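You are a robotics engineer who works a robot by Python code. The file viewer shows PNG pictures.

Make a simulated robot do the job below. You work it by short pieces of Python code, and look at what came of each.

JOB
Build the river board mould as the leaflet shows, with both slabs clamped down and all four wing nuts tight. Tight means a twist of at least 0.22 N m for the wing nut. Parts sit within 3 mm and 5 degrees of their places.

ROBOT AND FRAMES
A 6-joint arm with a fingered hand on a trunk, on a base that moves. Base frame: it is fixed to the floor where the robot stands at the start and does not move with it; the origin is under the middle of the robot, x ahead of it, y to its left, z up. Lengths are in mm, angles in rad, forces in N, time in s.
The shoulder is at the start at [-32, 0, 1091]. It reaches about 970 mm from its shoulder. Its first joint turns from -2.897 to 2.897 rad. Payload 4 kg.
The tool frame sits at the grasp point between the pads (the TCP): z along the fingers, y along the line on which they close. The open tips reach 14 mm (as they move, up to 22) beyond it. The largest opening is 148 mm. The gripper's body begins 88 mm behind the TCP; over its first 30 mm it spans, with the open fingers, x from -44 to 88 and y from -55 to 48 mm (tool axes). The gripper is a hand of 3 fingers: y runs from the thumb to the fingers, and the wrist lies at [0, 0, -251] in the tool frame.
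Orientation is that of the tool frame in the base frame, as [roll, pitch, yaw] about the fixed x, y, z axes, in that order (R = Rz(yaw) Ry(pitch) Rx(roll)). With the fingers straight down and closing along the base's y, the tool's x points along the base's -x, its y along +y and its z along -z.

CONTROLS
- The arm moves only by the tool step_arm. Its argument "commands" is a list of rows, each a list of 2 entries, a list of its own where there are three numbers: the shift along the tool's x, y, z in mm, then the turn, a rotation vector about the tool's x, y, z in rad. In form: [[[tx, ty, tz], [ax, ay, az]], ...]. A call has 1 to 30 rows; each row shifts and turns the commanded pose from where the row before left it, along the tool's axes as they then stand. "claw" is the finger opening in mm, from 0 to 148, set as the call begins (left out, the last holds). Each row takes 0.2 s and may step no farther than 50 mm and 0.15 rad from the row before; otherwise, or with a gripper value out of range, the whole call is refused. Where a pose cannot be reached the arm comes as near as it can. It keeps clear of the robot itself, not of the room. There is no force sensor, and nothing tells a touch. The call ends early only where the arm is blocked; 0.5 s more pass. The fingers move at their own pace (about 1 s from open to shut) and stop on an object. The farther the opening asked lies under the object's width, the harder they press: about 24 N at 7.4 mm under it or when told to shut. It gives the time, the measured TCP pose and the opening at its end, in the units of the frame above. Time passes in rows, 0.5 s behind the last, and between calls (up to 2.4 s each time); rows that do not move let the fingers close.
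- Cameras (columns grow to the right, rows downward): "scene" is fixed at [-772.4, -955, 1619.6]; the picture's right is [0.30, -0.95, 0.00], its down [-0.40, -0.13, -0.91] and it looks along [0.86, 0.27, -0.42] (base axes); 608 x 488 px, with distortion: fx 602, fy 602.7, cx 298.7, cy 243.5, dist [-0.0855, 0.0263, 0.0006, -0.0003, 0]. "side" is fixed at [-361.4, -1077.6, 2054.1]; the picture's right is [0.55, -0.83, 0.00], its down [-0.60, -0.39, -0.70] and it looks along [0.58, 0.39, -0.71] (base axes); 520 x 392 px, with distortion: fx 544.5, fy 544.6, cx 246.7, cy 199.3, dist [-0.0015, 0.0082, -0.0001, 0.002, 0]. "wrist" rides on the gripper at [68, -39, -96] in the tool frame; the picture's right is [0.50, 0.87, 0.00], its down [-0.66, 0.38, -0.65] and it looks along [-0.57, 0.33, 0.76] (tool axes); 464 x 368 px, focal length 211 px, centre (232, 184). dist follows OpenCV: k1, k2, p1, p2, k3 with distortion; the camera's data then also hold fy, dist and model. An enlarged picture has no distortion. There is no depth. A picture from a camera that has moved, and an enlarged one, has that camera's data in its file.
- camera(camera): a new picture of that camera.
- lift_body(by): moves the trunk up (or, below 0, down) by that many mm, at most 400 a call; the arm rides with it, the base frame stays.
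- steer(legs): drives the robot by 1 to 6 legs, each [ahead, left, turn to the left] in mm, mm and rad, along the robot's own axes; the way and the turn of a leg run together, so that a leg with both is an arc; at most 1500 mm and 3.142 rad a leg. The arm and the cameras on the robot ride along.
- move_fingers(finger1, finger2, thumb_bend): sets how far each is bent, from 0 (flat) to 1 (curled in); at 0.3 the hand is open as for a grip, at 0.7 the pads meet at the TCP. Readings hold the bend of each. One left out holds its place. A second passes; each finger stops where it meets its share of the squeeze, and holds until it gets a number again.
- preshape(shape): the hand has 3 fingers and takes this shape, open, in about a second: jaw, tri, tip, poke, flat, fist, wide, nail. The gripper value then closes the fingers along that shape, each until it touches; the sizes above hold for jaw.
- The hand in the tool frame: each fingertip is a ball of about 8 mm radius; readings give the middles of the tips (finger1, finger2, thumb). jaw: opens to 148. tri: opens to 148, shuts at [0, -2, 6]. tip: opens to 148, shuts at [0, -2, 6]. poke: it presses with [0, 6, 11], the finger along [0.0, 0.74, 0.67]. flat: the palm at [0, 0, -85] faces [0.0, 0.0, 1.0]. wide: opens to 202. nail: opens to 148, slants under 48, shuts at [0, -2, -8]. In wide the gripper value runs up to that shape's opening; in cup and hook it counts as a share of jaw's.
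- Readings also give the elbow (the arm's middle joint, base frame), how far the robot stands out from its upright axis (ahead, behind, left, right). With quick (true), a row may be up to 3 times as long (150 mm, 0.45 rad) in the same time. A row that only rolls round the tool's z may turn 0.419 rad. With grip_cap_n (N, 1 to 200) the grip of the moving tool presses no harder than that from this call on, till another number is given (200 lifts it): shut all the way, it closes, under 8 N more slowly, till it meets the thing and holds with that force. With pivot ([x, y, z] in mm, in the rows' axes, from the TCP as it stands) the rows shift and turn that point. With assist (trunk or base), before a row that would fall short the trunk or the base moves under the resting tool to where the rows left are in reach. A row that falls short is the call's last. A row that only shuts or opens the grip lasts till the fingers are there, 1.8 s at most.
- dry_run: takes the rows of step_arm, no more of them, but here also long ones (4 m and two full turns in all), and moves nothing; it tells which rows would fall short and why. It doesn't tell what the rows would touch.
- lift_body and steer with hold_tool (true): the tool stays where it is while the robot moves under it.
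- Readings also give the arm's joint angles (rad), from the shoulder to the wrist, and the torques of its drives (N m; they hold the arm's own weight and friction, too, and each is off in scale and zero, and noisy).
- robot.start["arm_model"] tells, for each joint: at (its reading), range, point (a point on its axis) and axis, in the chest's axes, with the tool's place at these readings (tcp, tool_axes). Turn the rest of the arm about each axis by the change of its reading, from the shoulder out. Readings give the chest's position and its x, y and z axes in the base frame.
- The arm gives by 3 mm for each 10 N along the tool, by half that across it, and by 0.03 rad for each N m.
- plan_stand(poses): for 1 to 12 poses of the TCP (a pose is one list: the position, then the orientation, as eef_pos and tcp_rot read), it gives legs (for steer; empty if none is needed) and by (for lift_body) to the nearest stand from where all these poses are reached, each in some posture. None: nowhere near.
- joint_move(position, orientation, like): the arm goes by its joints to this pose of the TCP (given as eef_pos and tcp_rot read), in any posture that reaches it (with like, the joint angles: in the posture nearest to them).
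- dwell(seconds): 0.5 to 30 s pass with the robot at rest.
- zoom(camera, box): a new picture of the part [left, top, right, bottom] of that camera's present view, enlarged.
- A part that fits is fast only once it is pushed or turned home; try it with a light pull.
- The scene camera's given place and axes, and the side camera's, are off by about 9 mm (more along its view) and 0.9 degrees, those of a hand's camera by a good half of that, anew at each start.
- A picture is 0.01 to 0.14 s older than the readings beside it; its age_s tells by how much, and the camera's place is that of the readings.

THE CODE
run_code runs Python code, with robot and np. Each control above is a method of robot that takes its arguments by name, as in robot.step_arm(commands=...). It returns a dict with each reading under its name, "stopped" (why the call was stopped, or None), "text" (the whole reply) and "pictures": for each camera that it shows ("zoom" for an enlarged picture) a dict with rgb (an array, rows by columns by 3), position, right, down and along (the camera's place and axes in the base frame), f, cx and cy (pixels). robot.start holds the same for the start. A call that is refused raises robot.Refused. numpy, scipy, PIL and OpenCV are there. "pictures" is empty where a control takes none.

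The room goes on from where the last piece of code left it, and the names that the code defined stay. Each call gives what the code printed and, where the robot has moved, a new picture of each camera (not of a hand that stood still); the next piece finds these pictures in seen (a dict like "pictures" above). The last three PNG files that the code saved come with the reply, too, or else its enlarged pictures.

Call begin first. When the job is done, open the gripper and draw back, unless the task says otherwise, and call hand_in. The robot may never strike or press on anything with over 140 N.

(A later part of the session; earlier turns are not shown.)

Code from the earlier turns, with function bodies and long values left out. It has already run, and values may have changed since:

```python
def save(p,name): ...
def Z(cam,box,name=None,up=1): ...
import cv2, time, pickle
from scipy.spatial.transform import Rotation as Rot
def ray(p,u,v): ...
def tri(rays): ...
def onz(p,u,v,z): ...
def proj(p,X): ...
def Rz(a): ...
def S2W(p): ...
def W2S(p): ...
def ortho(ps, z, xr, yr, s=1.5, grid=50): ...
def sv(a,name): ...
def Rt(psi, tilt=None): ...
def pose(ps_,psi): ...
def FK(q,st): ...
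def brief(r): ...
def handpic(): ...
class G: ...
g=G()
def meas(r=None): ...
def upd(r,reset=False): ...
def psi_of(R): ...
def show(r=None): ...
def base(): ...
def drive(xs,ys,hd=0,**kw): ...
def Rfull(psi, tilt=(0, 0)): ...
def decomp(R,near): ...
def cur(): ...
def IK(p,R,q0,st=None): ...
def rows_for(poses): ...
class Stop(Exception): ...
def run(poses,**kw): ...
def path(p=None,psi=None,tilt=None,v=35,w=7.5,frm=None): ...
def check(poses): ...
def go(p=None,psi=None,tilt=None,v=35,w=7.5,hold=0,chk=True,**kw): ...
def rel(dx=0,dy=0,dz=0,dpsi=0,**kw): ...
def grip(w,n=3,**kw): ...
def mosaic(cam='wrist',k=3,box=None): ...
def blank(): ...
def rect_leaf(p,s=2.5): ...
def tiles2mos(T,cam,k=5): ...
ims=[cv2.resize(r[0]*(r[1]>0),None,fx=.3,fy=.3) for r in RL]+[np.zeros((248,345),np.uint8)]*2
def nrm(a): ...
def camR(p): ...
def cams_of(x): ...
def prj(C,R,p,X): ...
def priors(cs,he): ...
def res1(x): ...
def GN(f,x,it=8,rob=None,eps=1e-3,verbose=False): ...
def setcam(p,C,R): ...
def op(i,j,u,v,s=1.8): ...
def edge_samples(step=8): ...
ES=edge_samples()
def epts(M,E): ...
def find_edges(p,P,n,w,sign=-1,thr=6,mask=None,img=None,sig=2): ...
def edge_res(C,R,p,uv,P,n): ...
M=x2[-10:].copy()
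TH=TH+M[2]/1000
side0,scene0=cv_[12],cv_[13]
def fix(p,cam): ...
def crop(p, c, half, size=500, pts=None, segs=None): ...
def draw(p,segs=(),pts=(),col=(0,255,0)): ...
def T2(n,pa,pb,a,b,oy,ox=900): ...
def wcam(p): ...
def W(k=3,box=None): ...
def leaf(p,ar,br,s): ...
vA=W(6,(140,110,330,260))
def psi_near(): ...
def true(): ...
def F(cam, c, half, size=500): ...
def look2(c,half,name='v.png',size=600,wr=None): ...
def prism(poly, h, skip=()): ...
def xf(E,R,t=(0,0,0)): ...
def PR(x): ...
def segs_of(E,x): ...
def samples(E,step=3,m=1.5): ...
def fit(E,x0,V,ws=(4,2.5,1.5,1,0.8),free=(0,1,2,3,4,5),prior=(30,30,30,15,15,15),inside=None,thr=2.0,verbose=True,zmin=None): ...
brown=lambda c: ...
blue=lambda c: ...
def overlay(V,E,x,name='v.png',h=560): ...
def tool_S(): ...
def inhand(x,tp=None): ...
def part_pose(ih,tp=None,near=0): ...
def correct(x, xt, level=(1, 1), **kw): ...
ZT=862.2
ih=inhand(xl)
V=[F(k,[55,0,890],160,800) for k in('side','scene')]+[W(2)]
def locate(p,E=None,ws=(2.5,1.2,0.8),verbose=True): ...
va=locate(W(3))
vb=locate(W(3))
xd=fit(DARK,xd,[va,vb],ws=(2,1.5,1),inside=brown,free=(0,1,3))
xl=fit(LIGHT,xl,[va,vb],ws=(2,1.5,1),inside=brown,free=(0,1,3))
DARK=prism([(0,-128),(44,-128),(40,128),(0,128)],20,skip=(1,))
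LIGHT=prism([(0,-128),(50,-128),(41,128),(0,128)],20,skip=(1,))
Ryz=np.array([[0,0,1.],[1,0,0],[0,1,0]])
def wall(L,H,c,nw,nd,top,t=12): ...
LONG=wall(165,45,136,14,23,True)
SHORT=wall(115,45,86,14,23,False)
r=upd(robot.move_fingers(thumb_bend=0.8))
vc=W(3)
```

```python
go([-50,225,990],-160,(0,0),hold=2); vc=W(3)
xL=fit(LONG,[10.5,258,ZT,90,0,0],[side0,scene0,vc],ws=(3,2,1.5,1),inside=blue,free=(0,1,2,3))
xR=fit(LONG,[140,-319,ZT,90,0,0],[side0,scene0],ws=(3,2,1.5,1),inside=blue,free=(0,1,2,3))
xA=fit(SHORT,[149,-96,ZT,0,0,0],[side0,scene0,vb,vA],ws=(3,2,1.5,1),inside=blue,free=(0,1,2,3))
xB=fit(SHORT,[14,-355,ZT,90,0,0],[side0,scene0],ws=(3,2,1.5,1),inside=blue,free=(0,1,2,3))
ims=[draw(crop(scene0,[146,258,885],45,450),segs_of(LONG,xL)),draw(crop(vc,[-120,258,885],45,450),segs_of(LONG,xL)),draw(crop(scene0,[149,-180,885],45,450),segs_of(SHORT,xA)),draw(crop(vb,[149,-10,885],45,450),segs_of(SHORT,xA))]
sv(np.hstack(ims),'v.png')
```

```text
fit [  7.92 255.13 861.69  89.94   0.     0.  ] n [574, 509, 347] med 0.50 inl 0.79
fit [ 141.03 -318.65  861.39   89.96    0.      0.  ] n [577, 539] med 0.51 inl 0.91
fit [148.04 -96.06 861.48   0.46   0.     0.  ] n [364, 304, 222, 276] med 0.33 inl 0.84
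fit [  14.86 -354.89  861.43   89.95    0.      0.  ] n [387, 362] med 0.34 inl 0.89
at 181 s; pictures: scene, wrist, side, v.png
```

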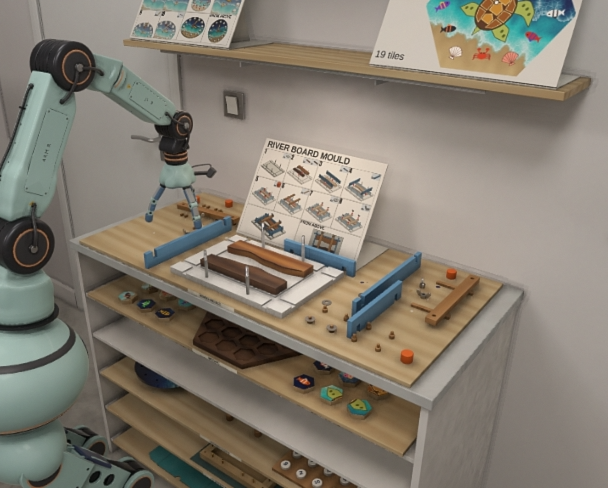

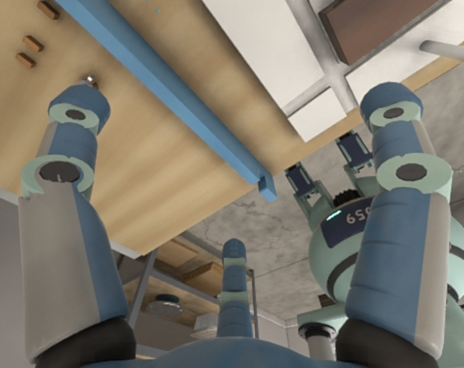

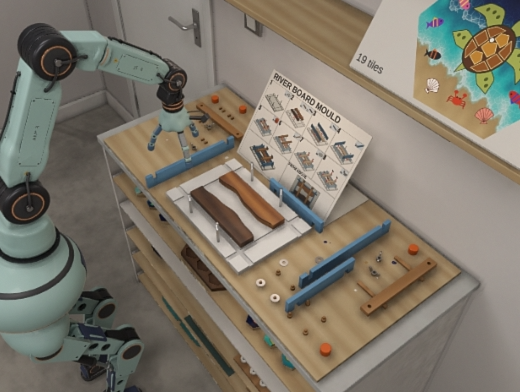

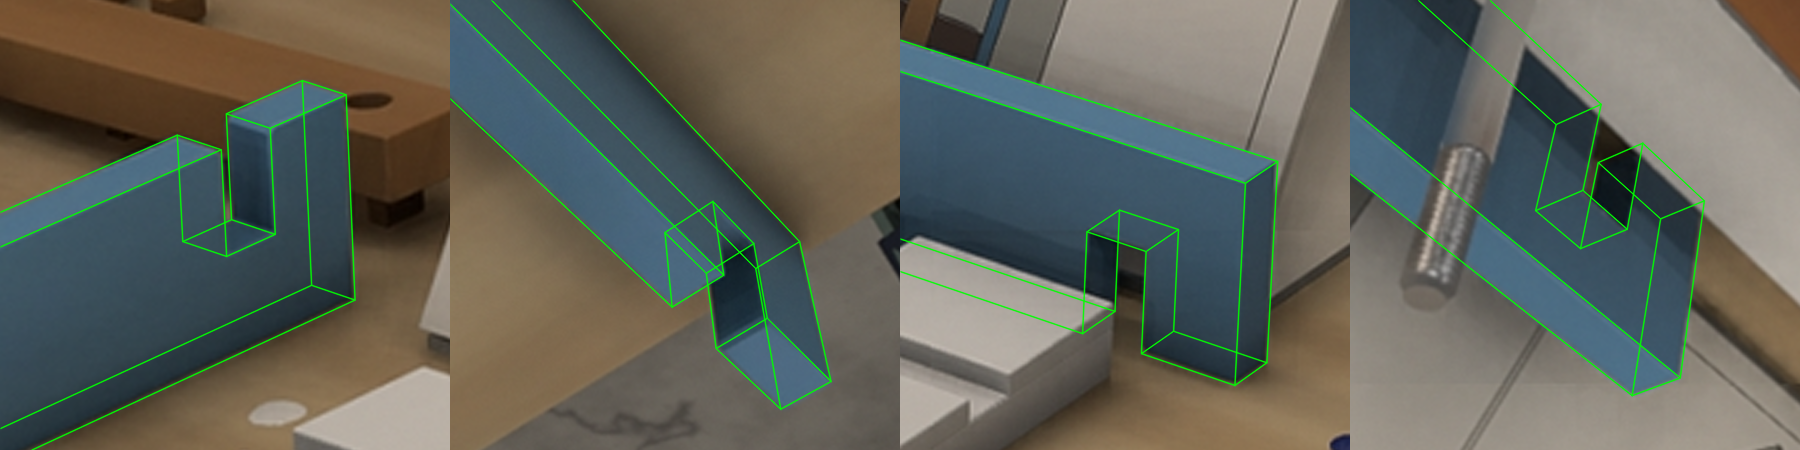

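```python
ZT=861.5
def settle(pt,psi=None,n=1,**kw):
    # shift the command so that the read pose meets pt
    for k in range(n):
        p,s,t=true(); e=np.array(pt)-p; c=cur(); go(c[0]+e,c[1]+(0 if psi is None else psi-s),hold=1,**kw)
    return true()
go([7,253,945],-90,(0,0),claw=80); go([7,253,903.5],v=10,hold=1); print(settle([8,253,903.5],-90))
rel(dy=4.5,hold=1)
grip(50,4,grip_cap_n=15); show()
r=upd(robot.move_fingers(thumb_bend=0.66)); print(r['bend'],r['fingertips'])
r=upd(robot.move_fingers(finger1=0.59,finger2=0.59,thumb_bend=0.76)); print(r['bend'],r['fingertips'])
upd(robot.dwell(seconds=1)); show(); print(g.st['bend'])
look2([8,255,900],70,wr=[120,80,350,262],size=520)
```

```text
(array([  8.42, 253.17, 903.28]), np.float64(-89.83505471188326), array([0.37, 0.33]))
t 187.6 S [  8.04 259.14 903.3 ] psi -89.8 tilt [0.29 0.32] dcmd [2.49 0.17 0.11] w 49.8 stop None
   q [-0.093, 0.471, 0.0, 1.717, -0.016, 0.789, 1.669] tau [-0.1, -20.03, -0.3, -5.02, -0.03, -0.36, -0.1] tips [[27.5, 16.4, 6.0], [-28.0, 15.8, 5.7], [-1.0, -33.4, 5.3]]
[0.56, 0.56, 0.66] [[28.6, 17.4, 5.7], [-27.7, 16.7, 5.2], [0.1, -16.1, 6.7]]
[0.57, 0.58, 0.7] [[26.6, 17.2, 7.4], [-24.6, 16.6, 6.8], [-0.1, -6.0, 3.5]]
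t 190.6 S [  7.98 259.01 903.4 ] psi -89.8 tilt [0.29 0.32] dcmd [2.43 0.04 0.21] w 19.4 stop None
   q [-0.093, 0.471, 0.0, 1.716, -0.016, 0.789, 1.669] tau [-0.15, -19.87, -0.47, -4.82, 0.04, -0.34, -0.12] tips [[25.5, 16.1, 7.0], [-25.2, 15.9, 7.2], [-0.1, -6.4, 5.0]]
[0.58, 0.58, 0.69]
at 191 s; pictures: scene, wrist, side, v.png
```

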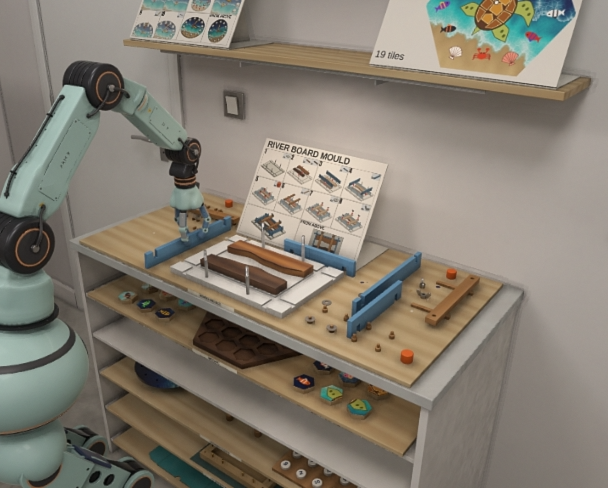

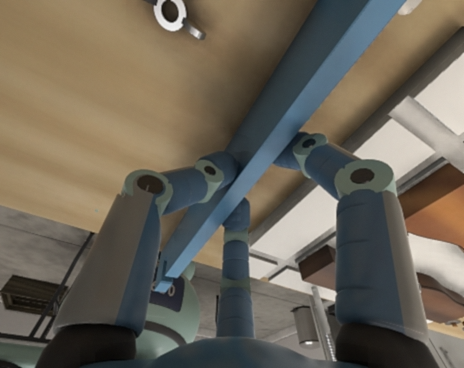

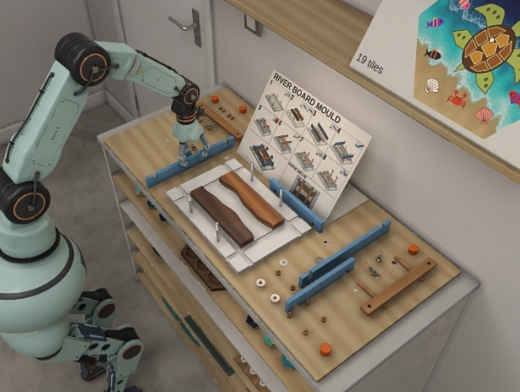

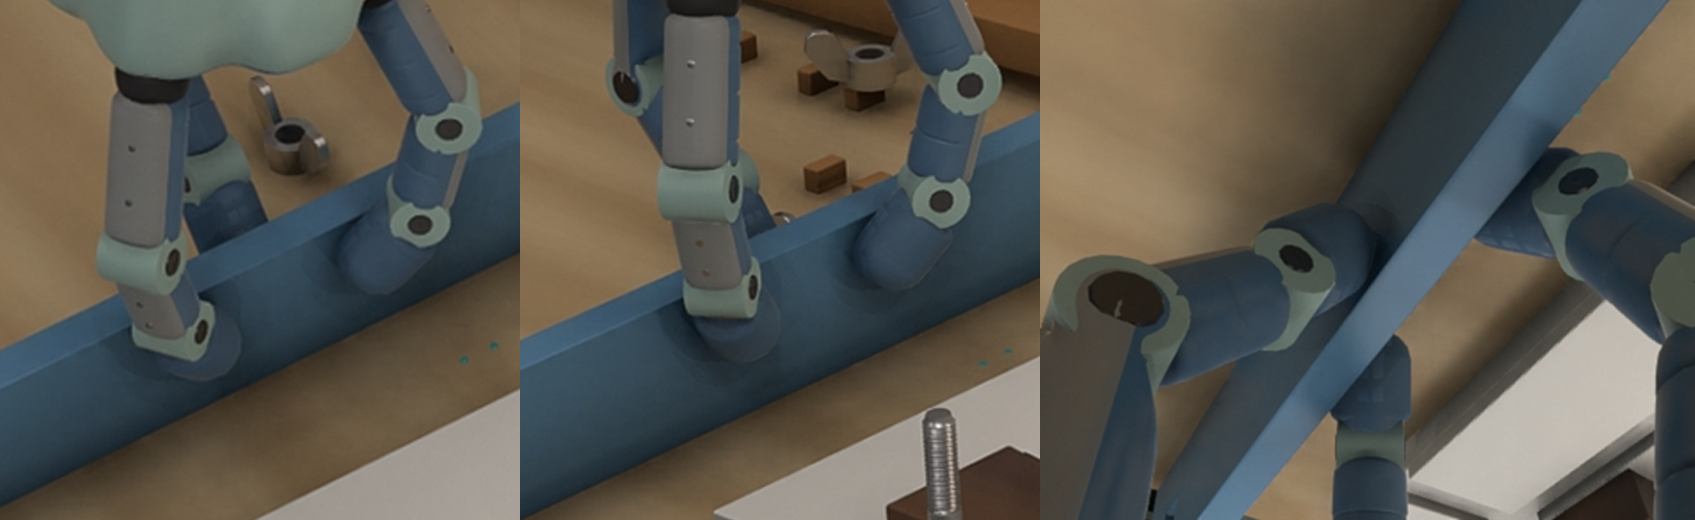

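```python
rel(dz=12,v=4,hold=2); show()
rel(dz=30,v=8,hold=2); show()
V=[F(k,[8,255,925],185,900) for k in('side','scene')]+[W(2)]
xw=fit(LONG,[8,254.5,903.5,90,0,0],V,ws=(6,4,2.5,1.5,1),inside=blue); overlay(V,LONG,xw)
```

```text
t 192.0 S [  6.8  257.84 914.5 ] psi -89.8 tilt [0.29 0.32] dcmd [ 1.25 -1.12 -0.69] w 19.4 stop None
   q [-0.091, 0.45, 0.0, 1.712, -0.014, 0.813, 1.667] tau [-0.15, -20.93, -0.26, -5.72, 0.01, -0.31, -0.13] tips [[25.5, 16.1, 7.0], [-25.2, 15.9, 7.2], [1.0, -7.1, 4.4]]
t 193.5 S [  6.17 258.15 944.2 ] psi -89.8 tilt [0.29 0.32] dcmd [ 0.61 -0.82 -0.99] w 19.4 stop None
   q [-0.093, 0.405, 0.0, 1.691, -0.014, 0.88, 1.667] tau [-0.13, -20.5, -0.47, -5.98, 0.01, -0.29, -0.16] tips [[25.5, 16.1, 7.0], [-25.2, 15.9, 7.2], [1.0, -7.1, 4.4]]
fit [  7.48 257.97 903.3   90.33   0.08  -6.65] n [500, 506, 287] med 0.34 inl 0.84
at 194 s; pictures: scene, wrist, side, v.png
```

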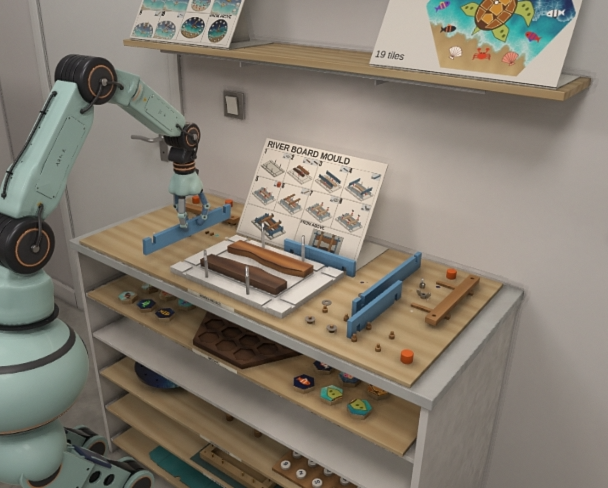

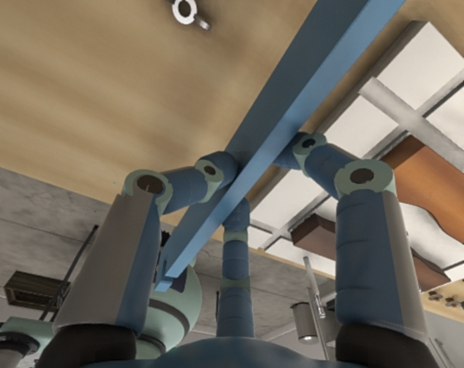

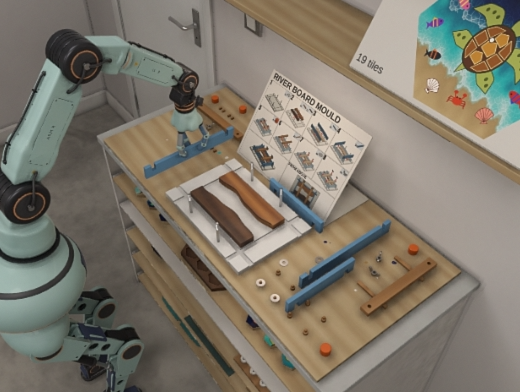

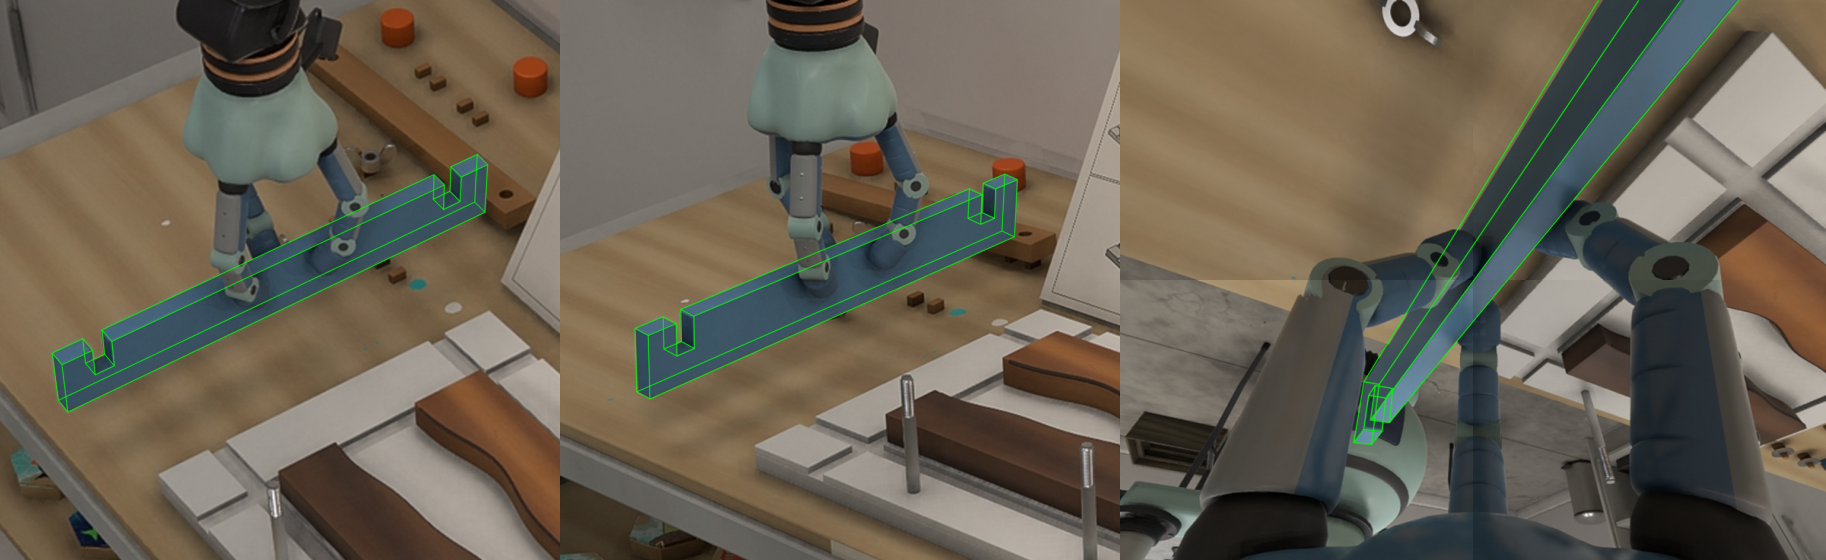

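```python
ih=inhand(xw)
go([5,255,1012],v=14); go([20,20,1012],-180,v=18,w=4,hold=1)
xw=part_pose(ih,near=0); print(xw)
correct(xw,[80,0,968,0,0,0],v=12,w=2,hold=1)
xw=part_pose(ih,near=0)
correct(xw,[86.5,0,912,0,0,0],v=10,hold=2); show()
def measure(E,ih,near,half=185,inside=blue,ws=(3,2,1.2,0.8),k=2,loc=True,dz=20,**kw):
    w=W(k)
    if loc: w=locate(w)
    x=part_pose(ih,(W2S(w['tp']),Rz(TH).T@w['tR']),near)
    V=[F(c,x[:3]+[0,0,dz],half,900) for c in('side','scene')]+[w]
    x=fit(E,x,V,ws=ws,inside=inside,**kw); g.V=V
    return x,inhand(x,(W2S(w['tp']),Rz(TH).T@w['tR']))
xw,ih=measure(LONG,ih,0); overlay(g.V,LONG,xw)
```

```text
[ 22.35  19.51 970.     0.3    0.49  -6.43]
t 203.1 S [ 91.33  -1.85 951.2 ] psi -179.9 tilt [-6.32 -0.35] dcmd [ 2.3  -2.42 -1.42] w 18.9 stop None
   q [0.332, 0.808, 0.0, 0.927, 0.01, 1.356, 2.806] tau [1.13, -25.99, -0.3, -6.76, -0.07, -0.11, -0.1] tips [[24.7, 15.5, 6.9], [-25.2, 15.9, 7.2], [1.0, -7.1, 4.4]]
locate n 62 med 0.06 d [-0.39  1.03  0.37] [0.1  0.64 0.44] tcp [ 91.58  -1.13 951.26]
fit [ 86.31  -0.72 910.29   0.37   0.11   0.69] n [512, 496, 271] med 0.34 inl 0.83
at 203 s; pictures: scene, wrist, side, v.png
```

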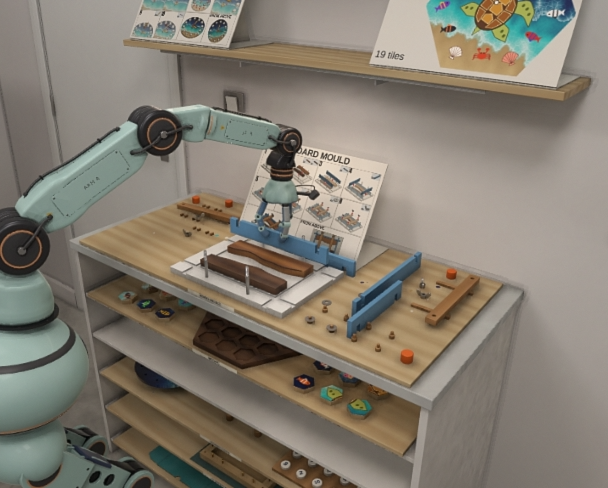

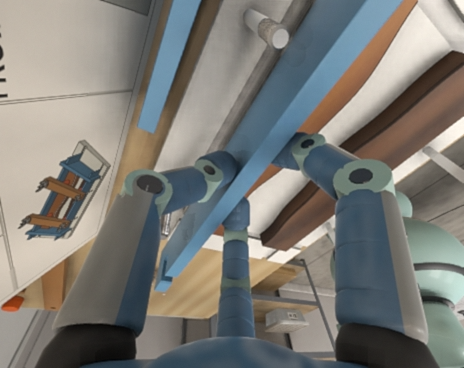

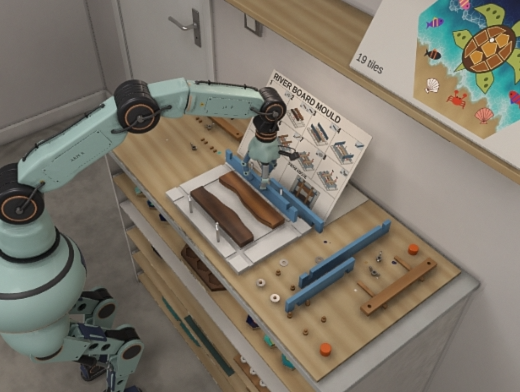

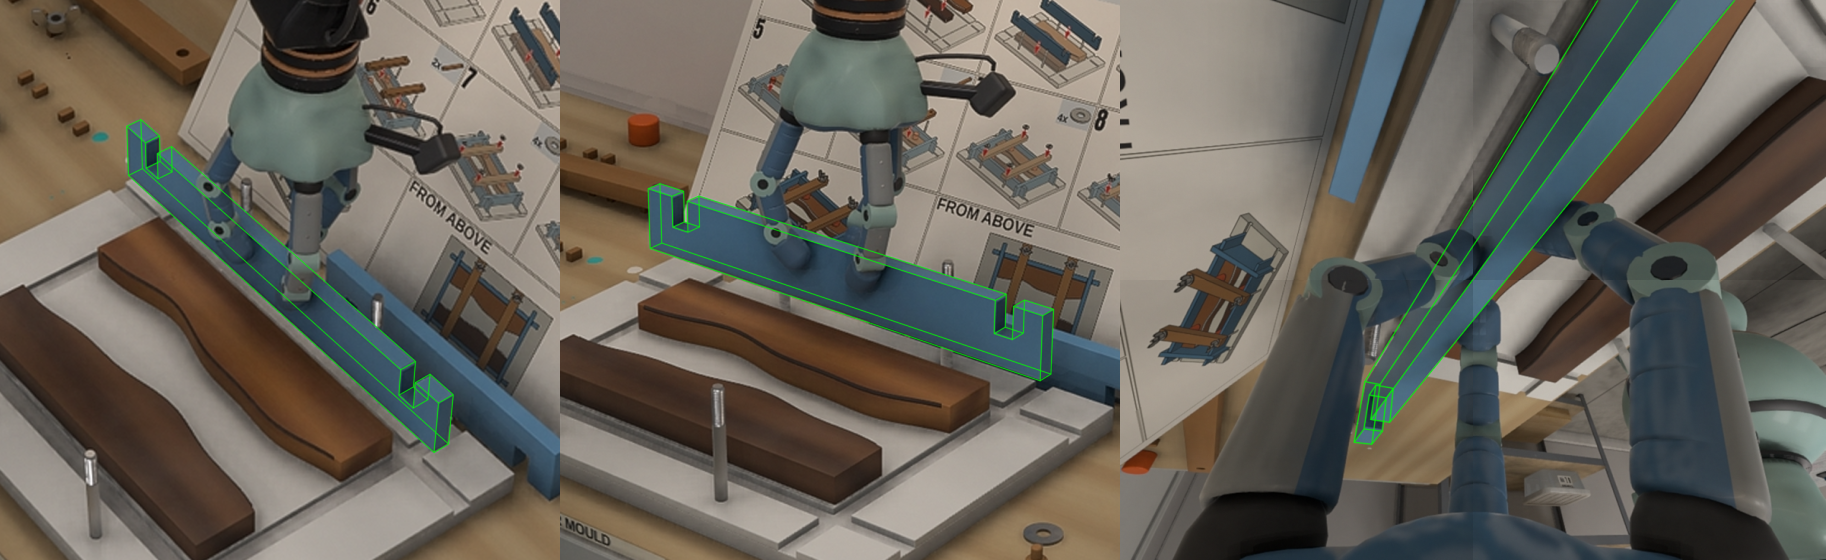

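```python
correct(xw,[87.3,0,903,0,0,0],v=5,hold=1); xw,ih=measure(LONG,ih,0)
correct(xw,[87.0,0,882,0,0,0],v=5,hold=2)
for k in range(5):
    xw,ih=measure(LONG,ih,0,ws=(1.5,1,0.8))
    e=xw-[86.05,0,881,0,0,0]
    if abs(e[0])<0.25 and abs(e[1])<0.4 and abs(e[3])<0.07 and abs(e[4])<0.2: break
    correct(xw,[86.05,0,881,0,0,0],level=(1,0.5),v=2,hold=2)
show(); overlay(g.V,LONG,xw)
```

```text
locate n 59 med 0.08 d [-0.45  0.51 -0.43] [ 0.85 -0.97  0.06] tcp [ 91.55   0.27 944.17]
fit [ 86.69   0.86 902.85  -0.13   0.01  -0.08] n [505, 525, 272] med 0.32 inl 0.88
locate n 49 med 0.08 d [ 0.56 -0.29 -0.3 ] [ 0.39  0.76 -0.29] tcp [ 92.48   0.02 923.77]
fit [ 87.84  -0.06 882.71  -0.09   0.03  -0.17] n [429, 438, 236] med 0.35 inl 0.83
locate n 48 med 0.07 d [0.17 0.37 0.27] [ 0.41  0.17 -0.35] tcp [ 89.82  -0.17 921.74]
fit [ 85.24  -0.15 880.65  -0.07   0.08  -0.34] n [422, 437, 264] med 0.38 inl 0.83
locate n 49 med 0.10 d [ 0.63 -0.21 -0.84] [ 0.37 -0.23  0.43] tcp [ 91.32  -0.48 922.32]
fit [ 86.76  -0.47 881.39  -0.09   0.01  -0.11] n [428, 431, 245] med 0.32 inl 0.85
locate n 48 med 0.08 d [ 0.7   0.14 -0.23] [-0.28 -0.35 -0.11] tcp [ 90.25   0.33 921.83]
fit [ 85.57   0.59 880.79  -0.04   0.03   0.  ] n [416, 438, 263] med 0.30 inl 0.85
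locate n 52 med 0.10 d [0.65 0.5  0.03] [ 1.28 -0.33  0.28] tcp [ 91.24  -0.28 921.31]
fit [ 86.41  -0.2  880.31   0.09   0.06   0.27] n [424, 432, 249] med 0.34 inl 0.84
t 209.2 S [ 89.65  -0.11 921.6 ] psi 180.0 tilt [-5.98 -0.52] dcmd [ 1.21 -1.06 -2.03] w 18.9 stop None
   q [0.328, 0.824, 0.0, 0.983, 0.012, 1.279, 2.812] tau [1.17, -26.49, -0.44, -6.67, -0.07, -0.19, -0.13] tips [[24.7, 15.5, 6.9], [-25.2, 15.9, 7.2], [1.0, -7.1, 4.4]]
at 209 s; pictures: scene, wrist, side, v.png
```

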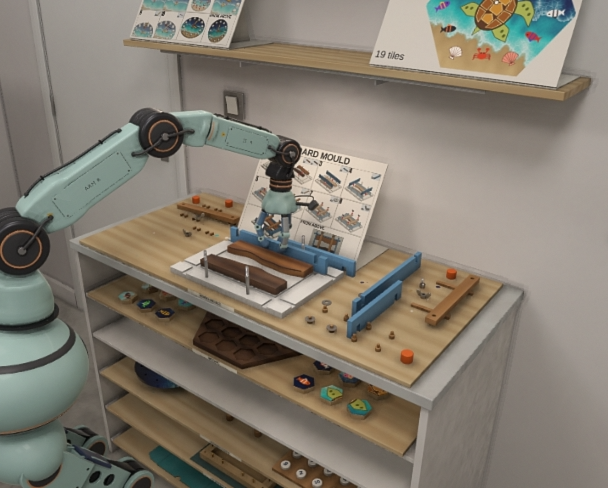

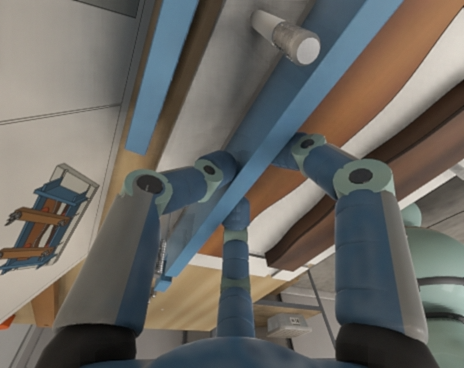

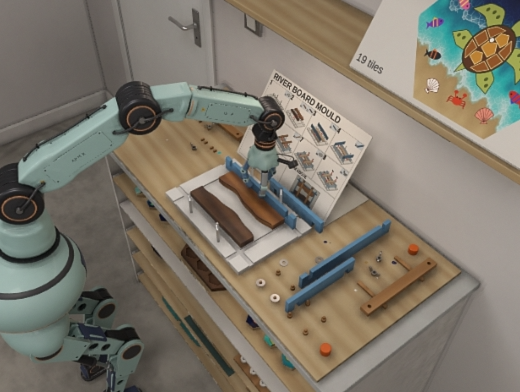

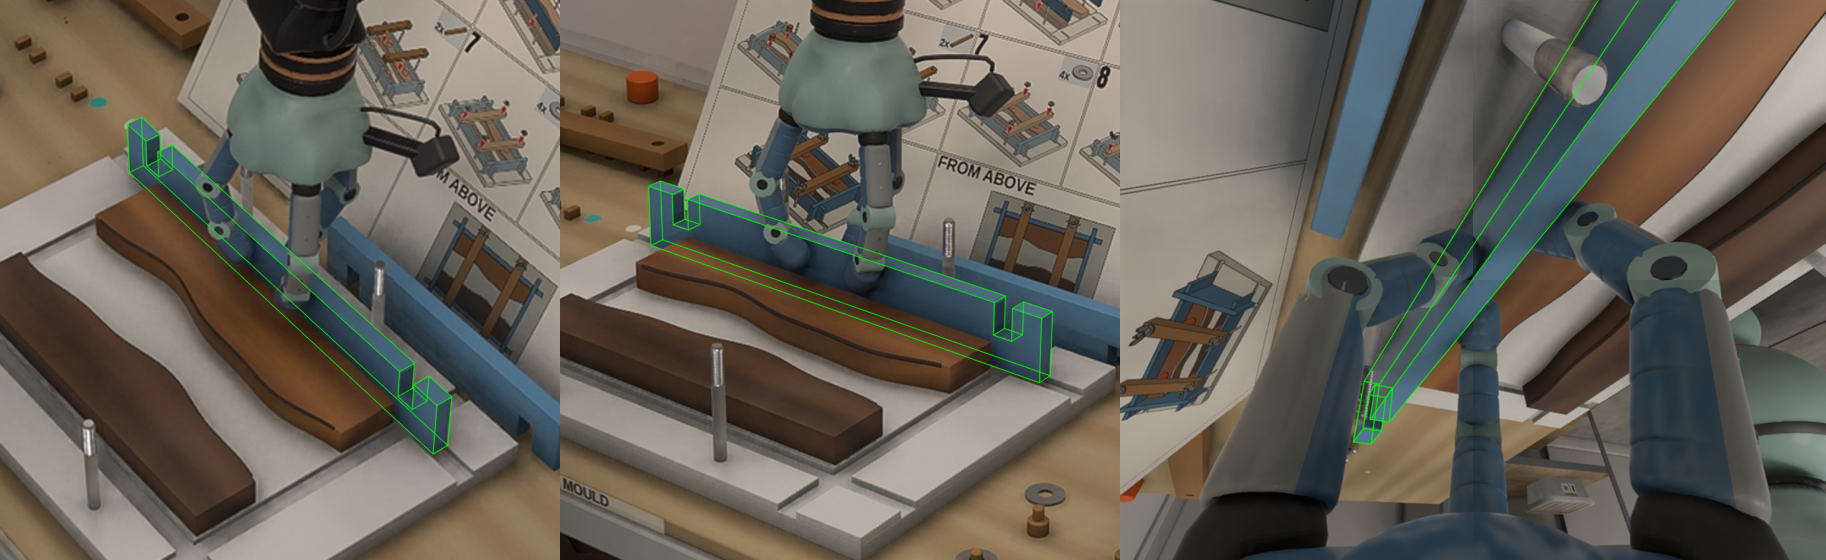

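```python
def nudge(x,xt,gain=0.65,zgain=1.0,level=(0.7,0),**kw):
    xt=np.array(xt,float); y=x+gain*(xt-x); y[2]=x[2]+zgain*(xt[2]-x[2]); y[4:]=xt[4:]
    return correct(x,y,level=level,**kw)
for z in (879.3,876.5,873):
    xw,ih=measure(LONG,ih,0,ws=(1.5,1,0.8),zmin=879)
    if z<877 and xw[2]>z+5.5: print('not entering'); break
    nudge(xw,[86.05,0,z,0,0,0],v=1.5,hold=2)
xw,ih=measure(LONG,ih,0,ws=(2,1.5,1,0.8),zmin=879); show(); overlay(g.V,LONG,xw)
```

```text
locate n 49 med 0.10 d [ 0.32  0.79 -0.09] [ 1.07 -0.47 -0.44] tcp [ 90.64   0.4  921.8 ]
fit [ 85.8    0.54 880.74   0.09   0.07   0.21] n [420, 436, 264] med 0.33 inl 0.84
locate n 48 med 0.08 d [ 0.38 -0.07 -0.08] [ 0.15  0.24 -0.08] tcp [ 90.73   0.46 920.99]
fit [ 85.77   0.51 880.09   0.13   0.08   0.49] n [424, 439, 263] med 0.34 inl 0.82
locate n 48 med 0.11 d [ 0.14  0.16 -0.63] [ 1.23 -0.3   0.18] tcp [ 91.56  -0.27 917.07]
fit [ 86.48  -0.35 876.06   0.07   0.09   0.55] n [396, 409, 224] med 0.32 inl 0.84
locate n 49 med 0.09 d [ 0.04 -0.41  0.11] [0.34 0.33 0.58] tcp [ 90.62  -0.54 914.26]
fit [ 86.35  -0.45 873.33  -0.     0.03  -0.64] n [399, 406, 240] med 0.32 inl 0.84
t 212.1 S [ 90.04  -0.93 914.9 ] psi 179.8 tilt [-5.98 -0.33] dcmd [ 1.54 -1.54 -0.64] w 18.9 stop None
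   q [0.328, 0.833, 0.0, 0.988, 0.012, 1.265, 2.812] tau [1.25, -26.21, -0.33, -5.87, -0.1, -0.06, -0.12] tips [[24.7, 15.5, 6.9], [-25.2, 15.9, 7.2], [1.0, -7.1, 4.4]]
at 212 s; pictures: scene, wrist, side, v.png
```

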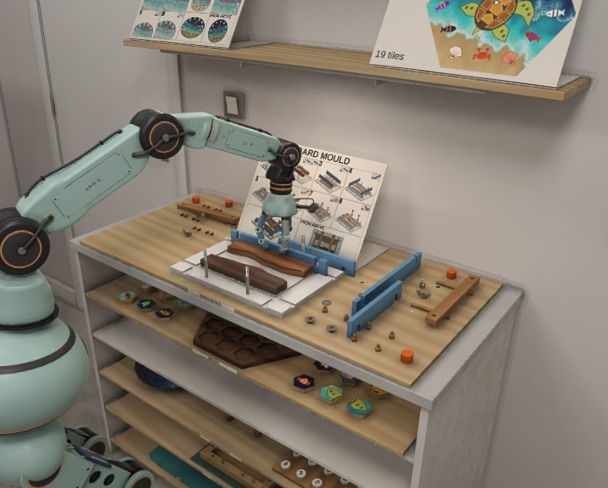

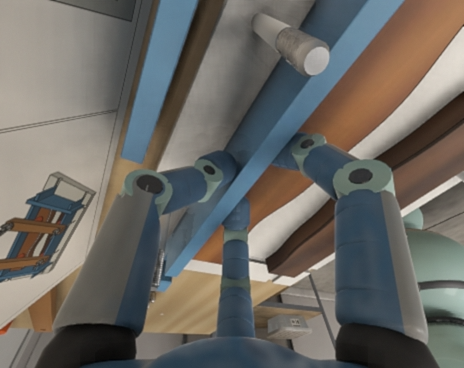

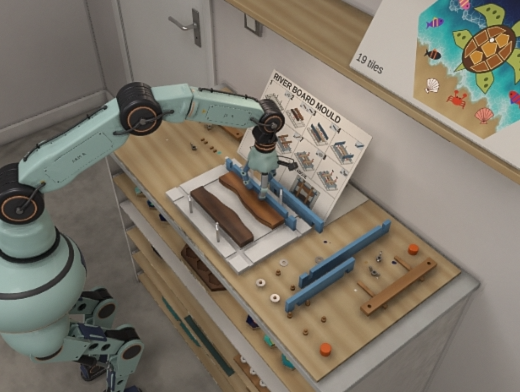

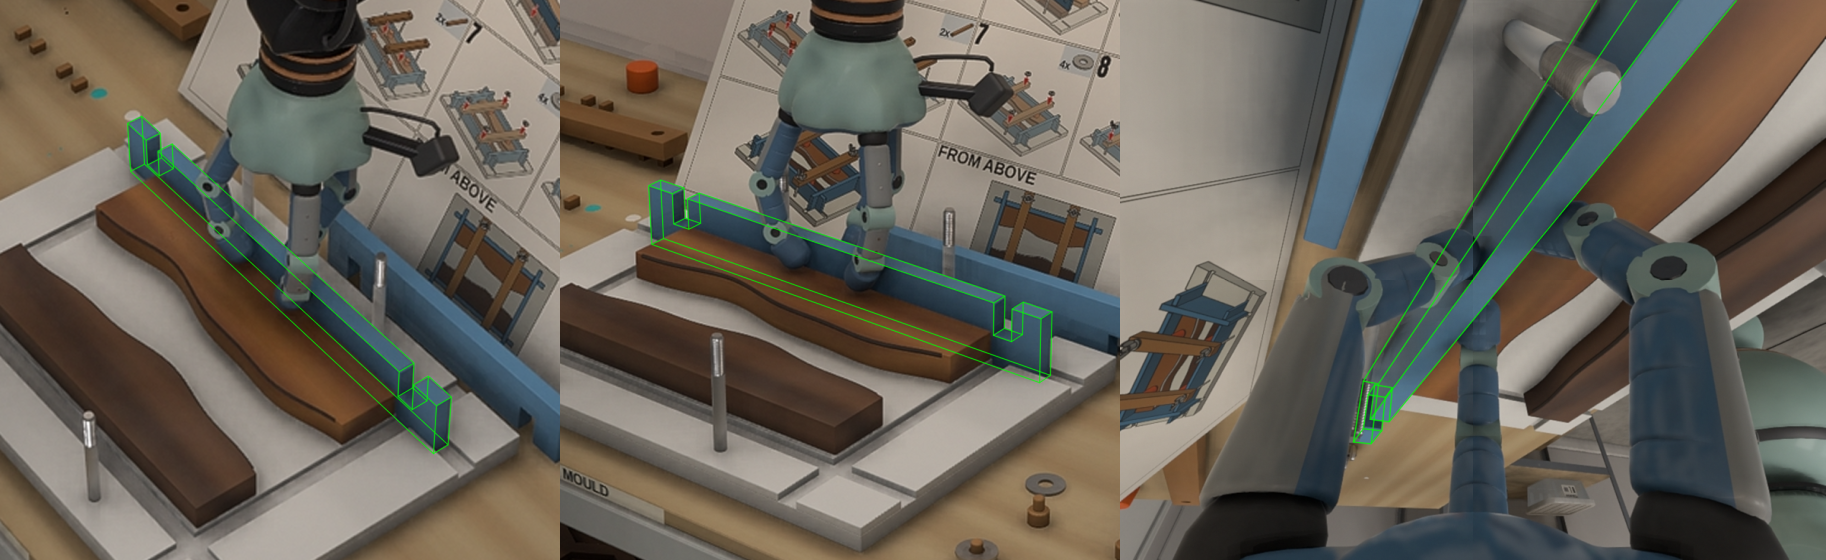

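```python
def mf(**kw):
    r=upd(robot.move_fingers(**kw)); print('bend',r['bend'],r['fingertips'],r['stopped']); return r
rel(dy=0.3,dz=-0.5,hold=1)
mf(finger1=0.52,finger2=0.52,thumb_bend=0.655); upd(robot.dwell(seconds=0.6)); show()
rel(dx=-2,v=2); rel(dz=30,v=6); go([60,0,1000],-170,(0,0),claw=100,hold=1)
V=[F(c,[86,0,895],185,900) for c in('side','scene')]+[locate(W(2))]
xwB=fit(LONG,[86,0,873.5,0,0,0],V,ws=(2,1.5,1,0.8),inside=blue,zmin=879); overlay(V,LONG,xwB)
```

```text
bend [0.52, 0.52, 0.65] [[36.1, 21.4, 5.8], [-36.3, 21.6, 5.9], [-0.5, -17.0, 6.1]] None
t 214.3 S [ 90.04  -0.93 914.9 ] psi 179.9 tilt [-6.04 -0.39] dcmd [ 1.54 -1.84 -0.14] w 36.6 stop None
   q [0.328, 0.834, 0.0, 0.986, 0.012, 1.267, 2.812] tau [1.15, -25.67, -0.43, -6.05, -0.05, -0.25, -0.12] tips [[35.6, 19.8, 5.7], [-36.3, 21.6, 5.9], [-0.5, -17.0, 6.1]]
locate n 117 med 0.07 d [-0.16  0.92 -0.18] [1.19 1.27 0.9 ] tcp [ 62.07  -3.09 998.27]
fit [ 85.88  -0.65 873.44  -0.04  -0.03  -0.2 ] n [367, 438, 233] med 0.28 inl 0.82
at 217 s; pictures: scene, wrist, side, v.png
```

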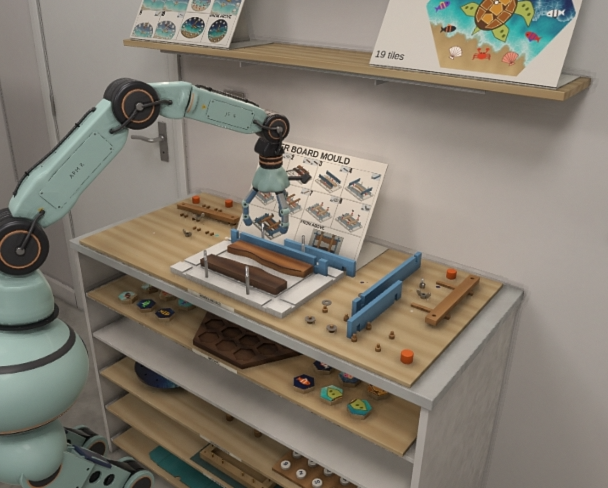

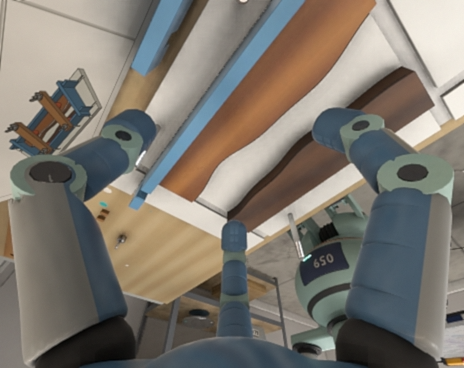

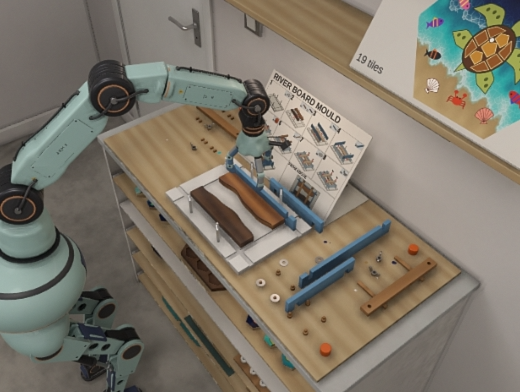

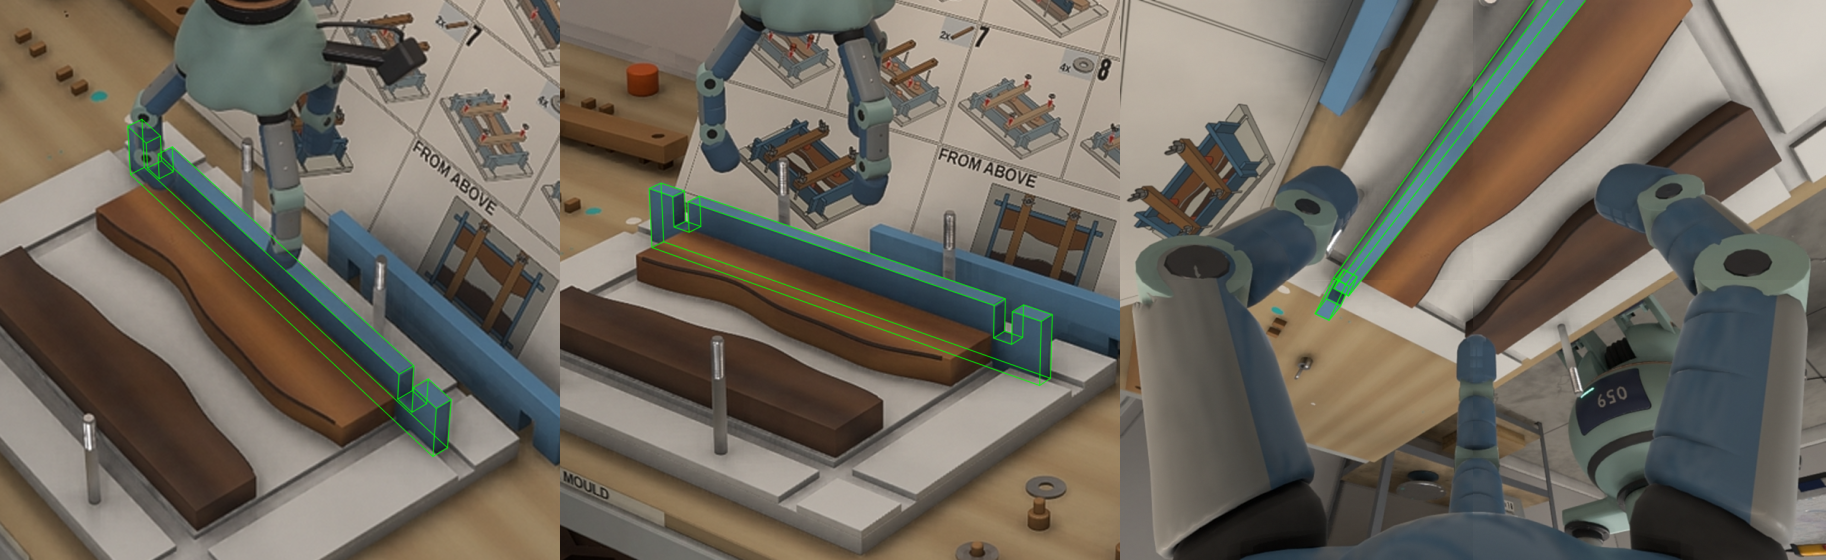

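```python
go([-60,0,1010],-60,(0,0),claw=80)
drive(-480,-170,0)
go([0,-330,1000],60,(0,0)); go([143,-312,965],90,hold=2); show()
V=[F(k,[141,-319,885],185,900) for k in('side','scene')]+[W(2)]
xR=fit(LONG,xR,V,ws=(2,1.5,1),inside=blue,free=(0,1,3)); overlay(V,LONG,xR); print(true())
```

```text
base [-481.8  -177.08   -0.05] None [504.0, 297.0, 362.0, 284.0]
t 230.8 S [ 143.62 -311.13  966.9 ] psi 90.3 tilt [0.11 0.15] dcmd [0.62 0.87 1.9 ] w 80.0 stop None
   q [0.204, 0.787, 0.0, 0.908, 0.038, 1.288, -1.791] tau [1.01, -25.95, -0.32, -6.11, 0.0, -0.42, -0.12] tips [[41.5, 23.6, 5.5], [-42.3, 23.7, 6.4], [-0.3, -48.0, 5.9]]
fit [ 141.07 -318.56  861.39   90.01    0.      0.  ] n [400, 485, 235] med 0.59 inl 0.75
(array([ 144.07, -311.16,  966.98]), np.float64(90.22366915827524), array([0.17, 0.15]))
at 231 s; pictures: scene, wrist, side, v.png
```

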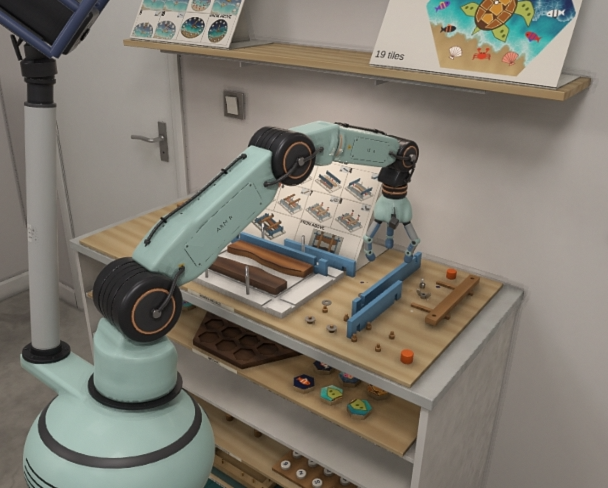

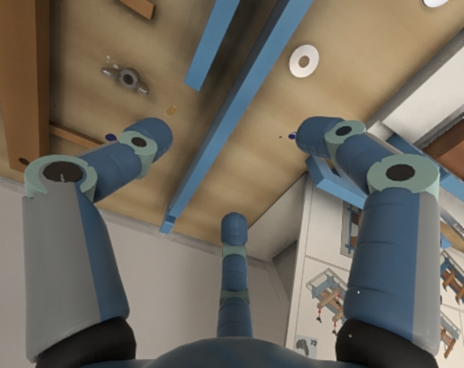

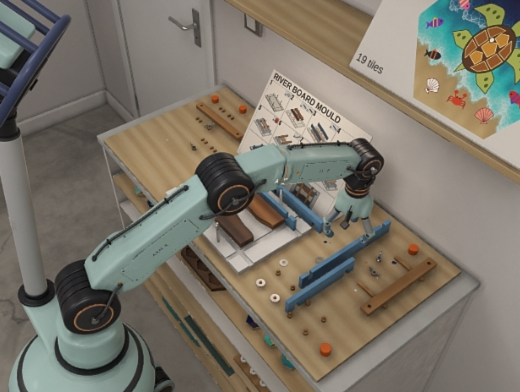

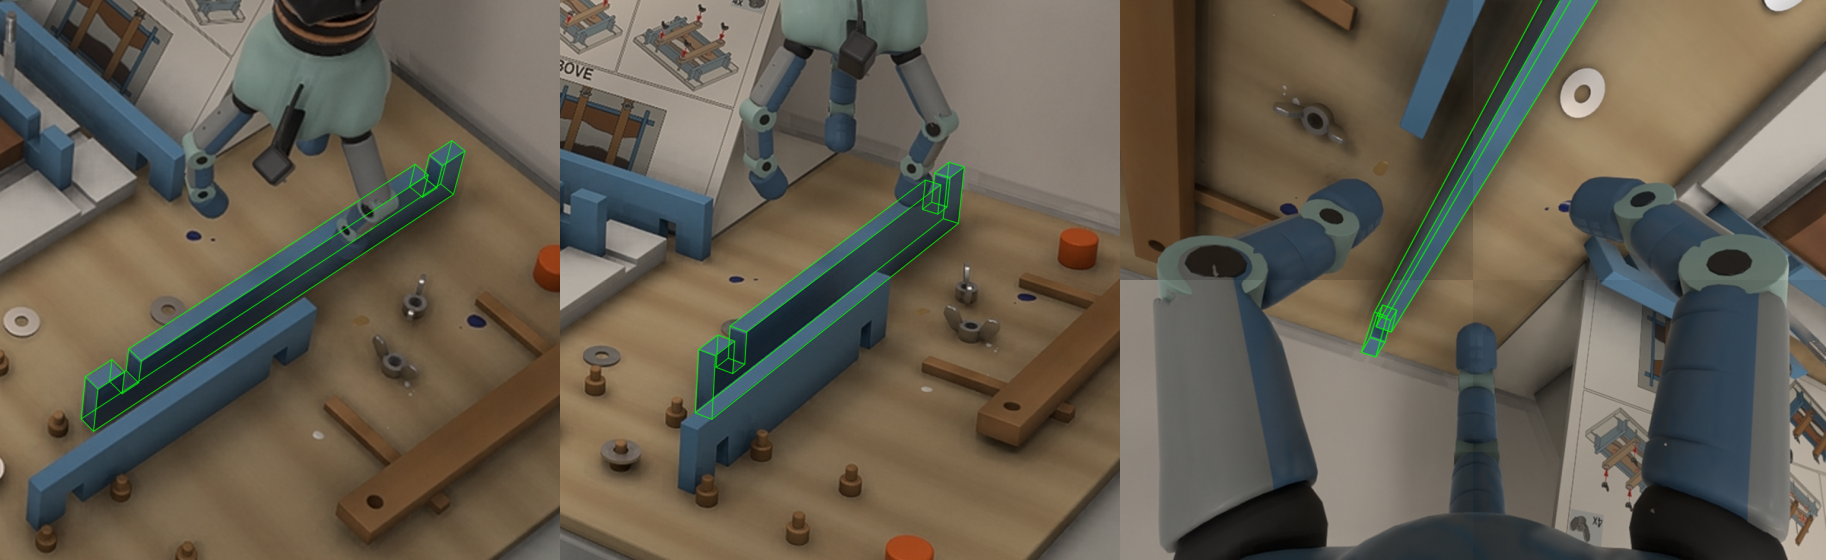

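```python
grip(50,3)
rel(dx=1,dy=-1,dz=-40,v=10,hold=1); print(settle([145.5,-312.6,925],90))
rel(dz=-21.5,v=6,hold=1); print(true())
mf(thumb_bend=0.64)
rel(dy=-9.3,v=3,hold=1); print(true())
mf(finger1=0.59,finger2=0.59,thumb_bend=0.76); upd(robot.dwell(seconds=1)); show()
look2([145,-320,900],70,wr=[120,80,350,262],size=520)
```

```text
(array([ 145.98, -310.8 ,  924.62]), np.float64(89.67444660226829), array([0.15, 0.19]))
(array([ 144.68, -310.7 ,  901.45]), np.float64(89.70554643505511), array([0.15, 0.13]))
bend [0.56, 0.57, 0.64] [[29.6, 17.2, 5.3], [-27.9, 15.7, 6.1], [-0.5, -19.4, 5.3]] None
(array([ 145.11, -320.24,  903.  ]), np.float64(89.68456666651787), array([0.11, 0.16]))
bend [0.58, 0.58, 0.71] [[24.9, 15.8, 6.1], [-24.7, 15.9, 5.8], [0.7, -6.8, 5.6]] None
t 239.6 S [ 145.86 -320.42  902.9 ] psi 89.8 tilt [0.12 0.15] dcmd [ 1.47 -0.41  1.6 ] w 18.5 stop None
   q [0.213, 0.86, 0.0, 0.956, 0.04, 1.166, -1.798] tau [0.21, -24.25, -0.38, -5.25, 0.18, -0.25, -0.11] tips [[25.6, 14.9, 6.2], [-25.2, 14.6, 6.2], [0.4, -7.1, 6.4]]
at 240 s; pictures: scene, wrist, side, v.png
```

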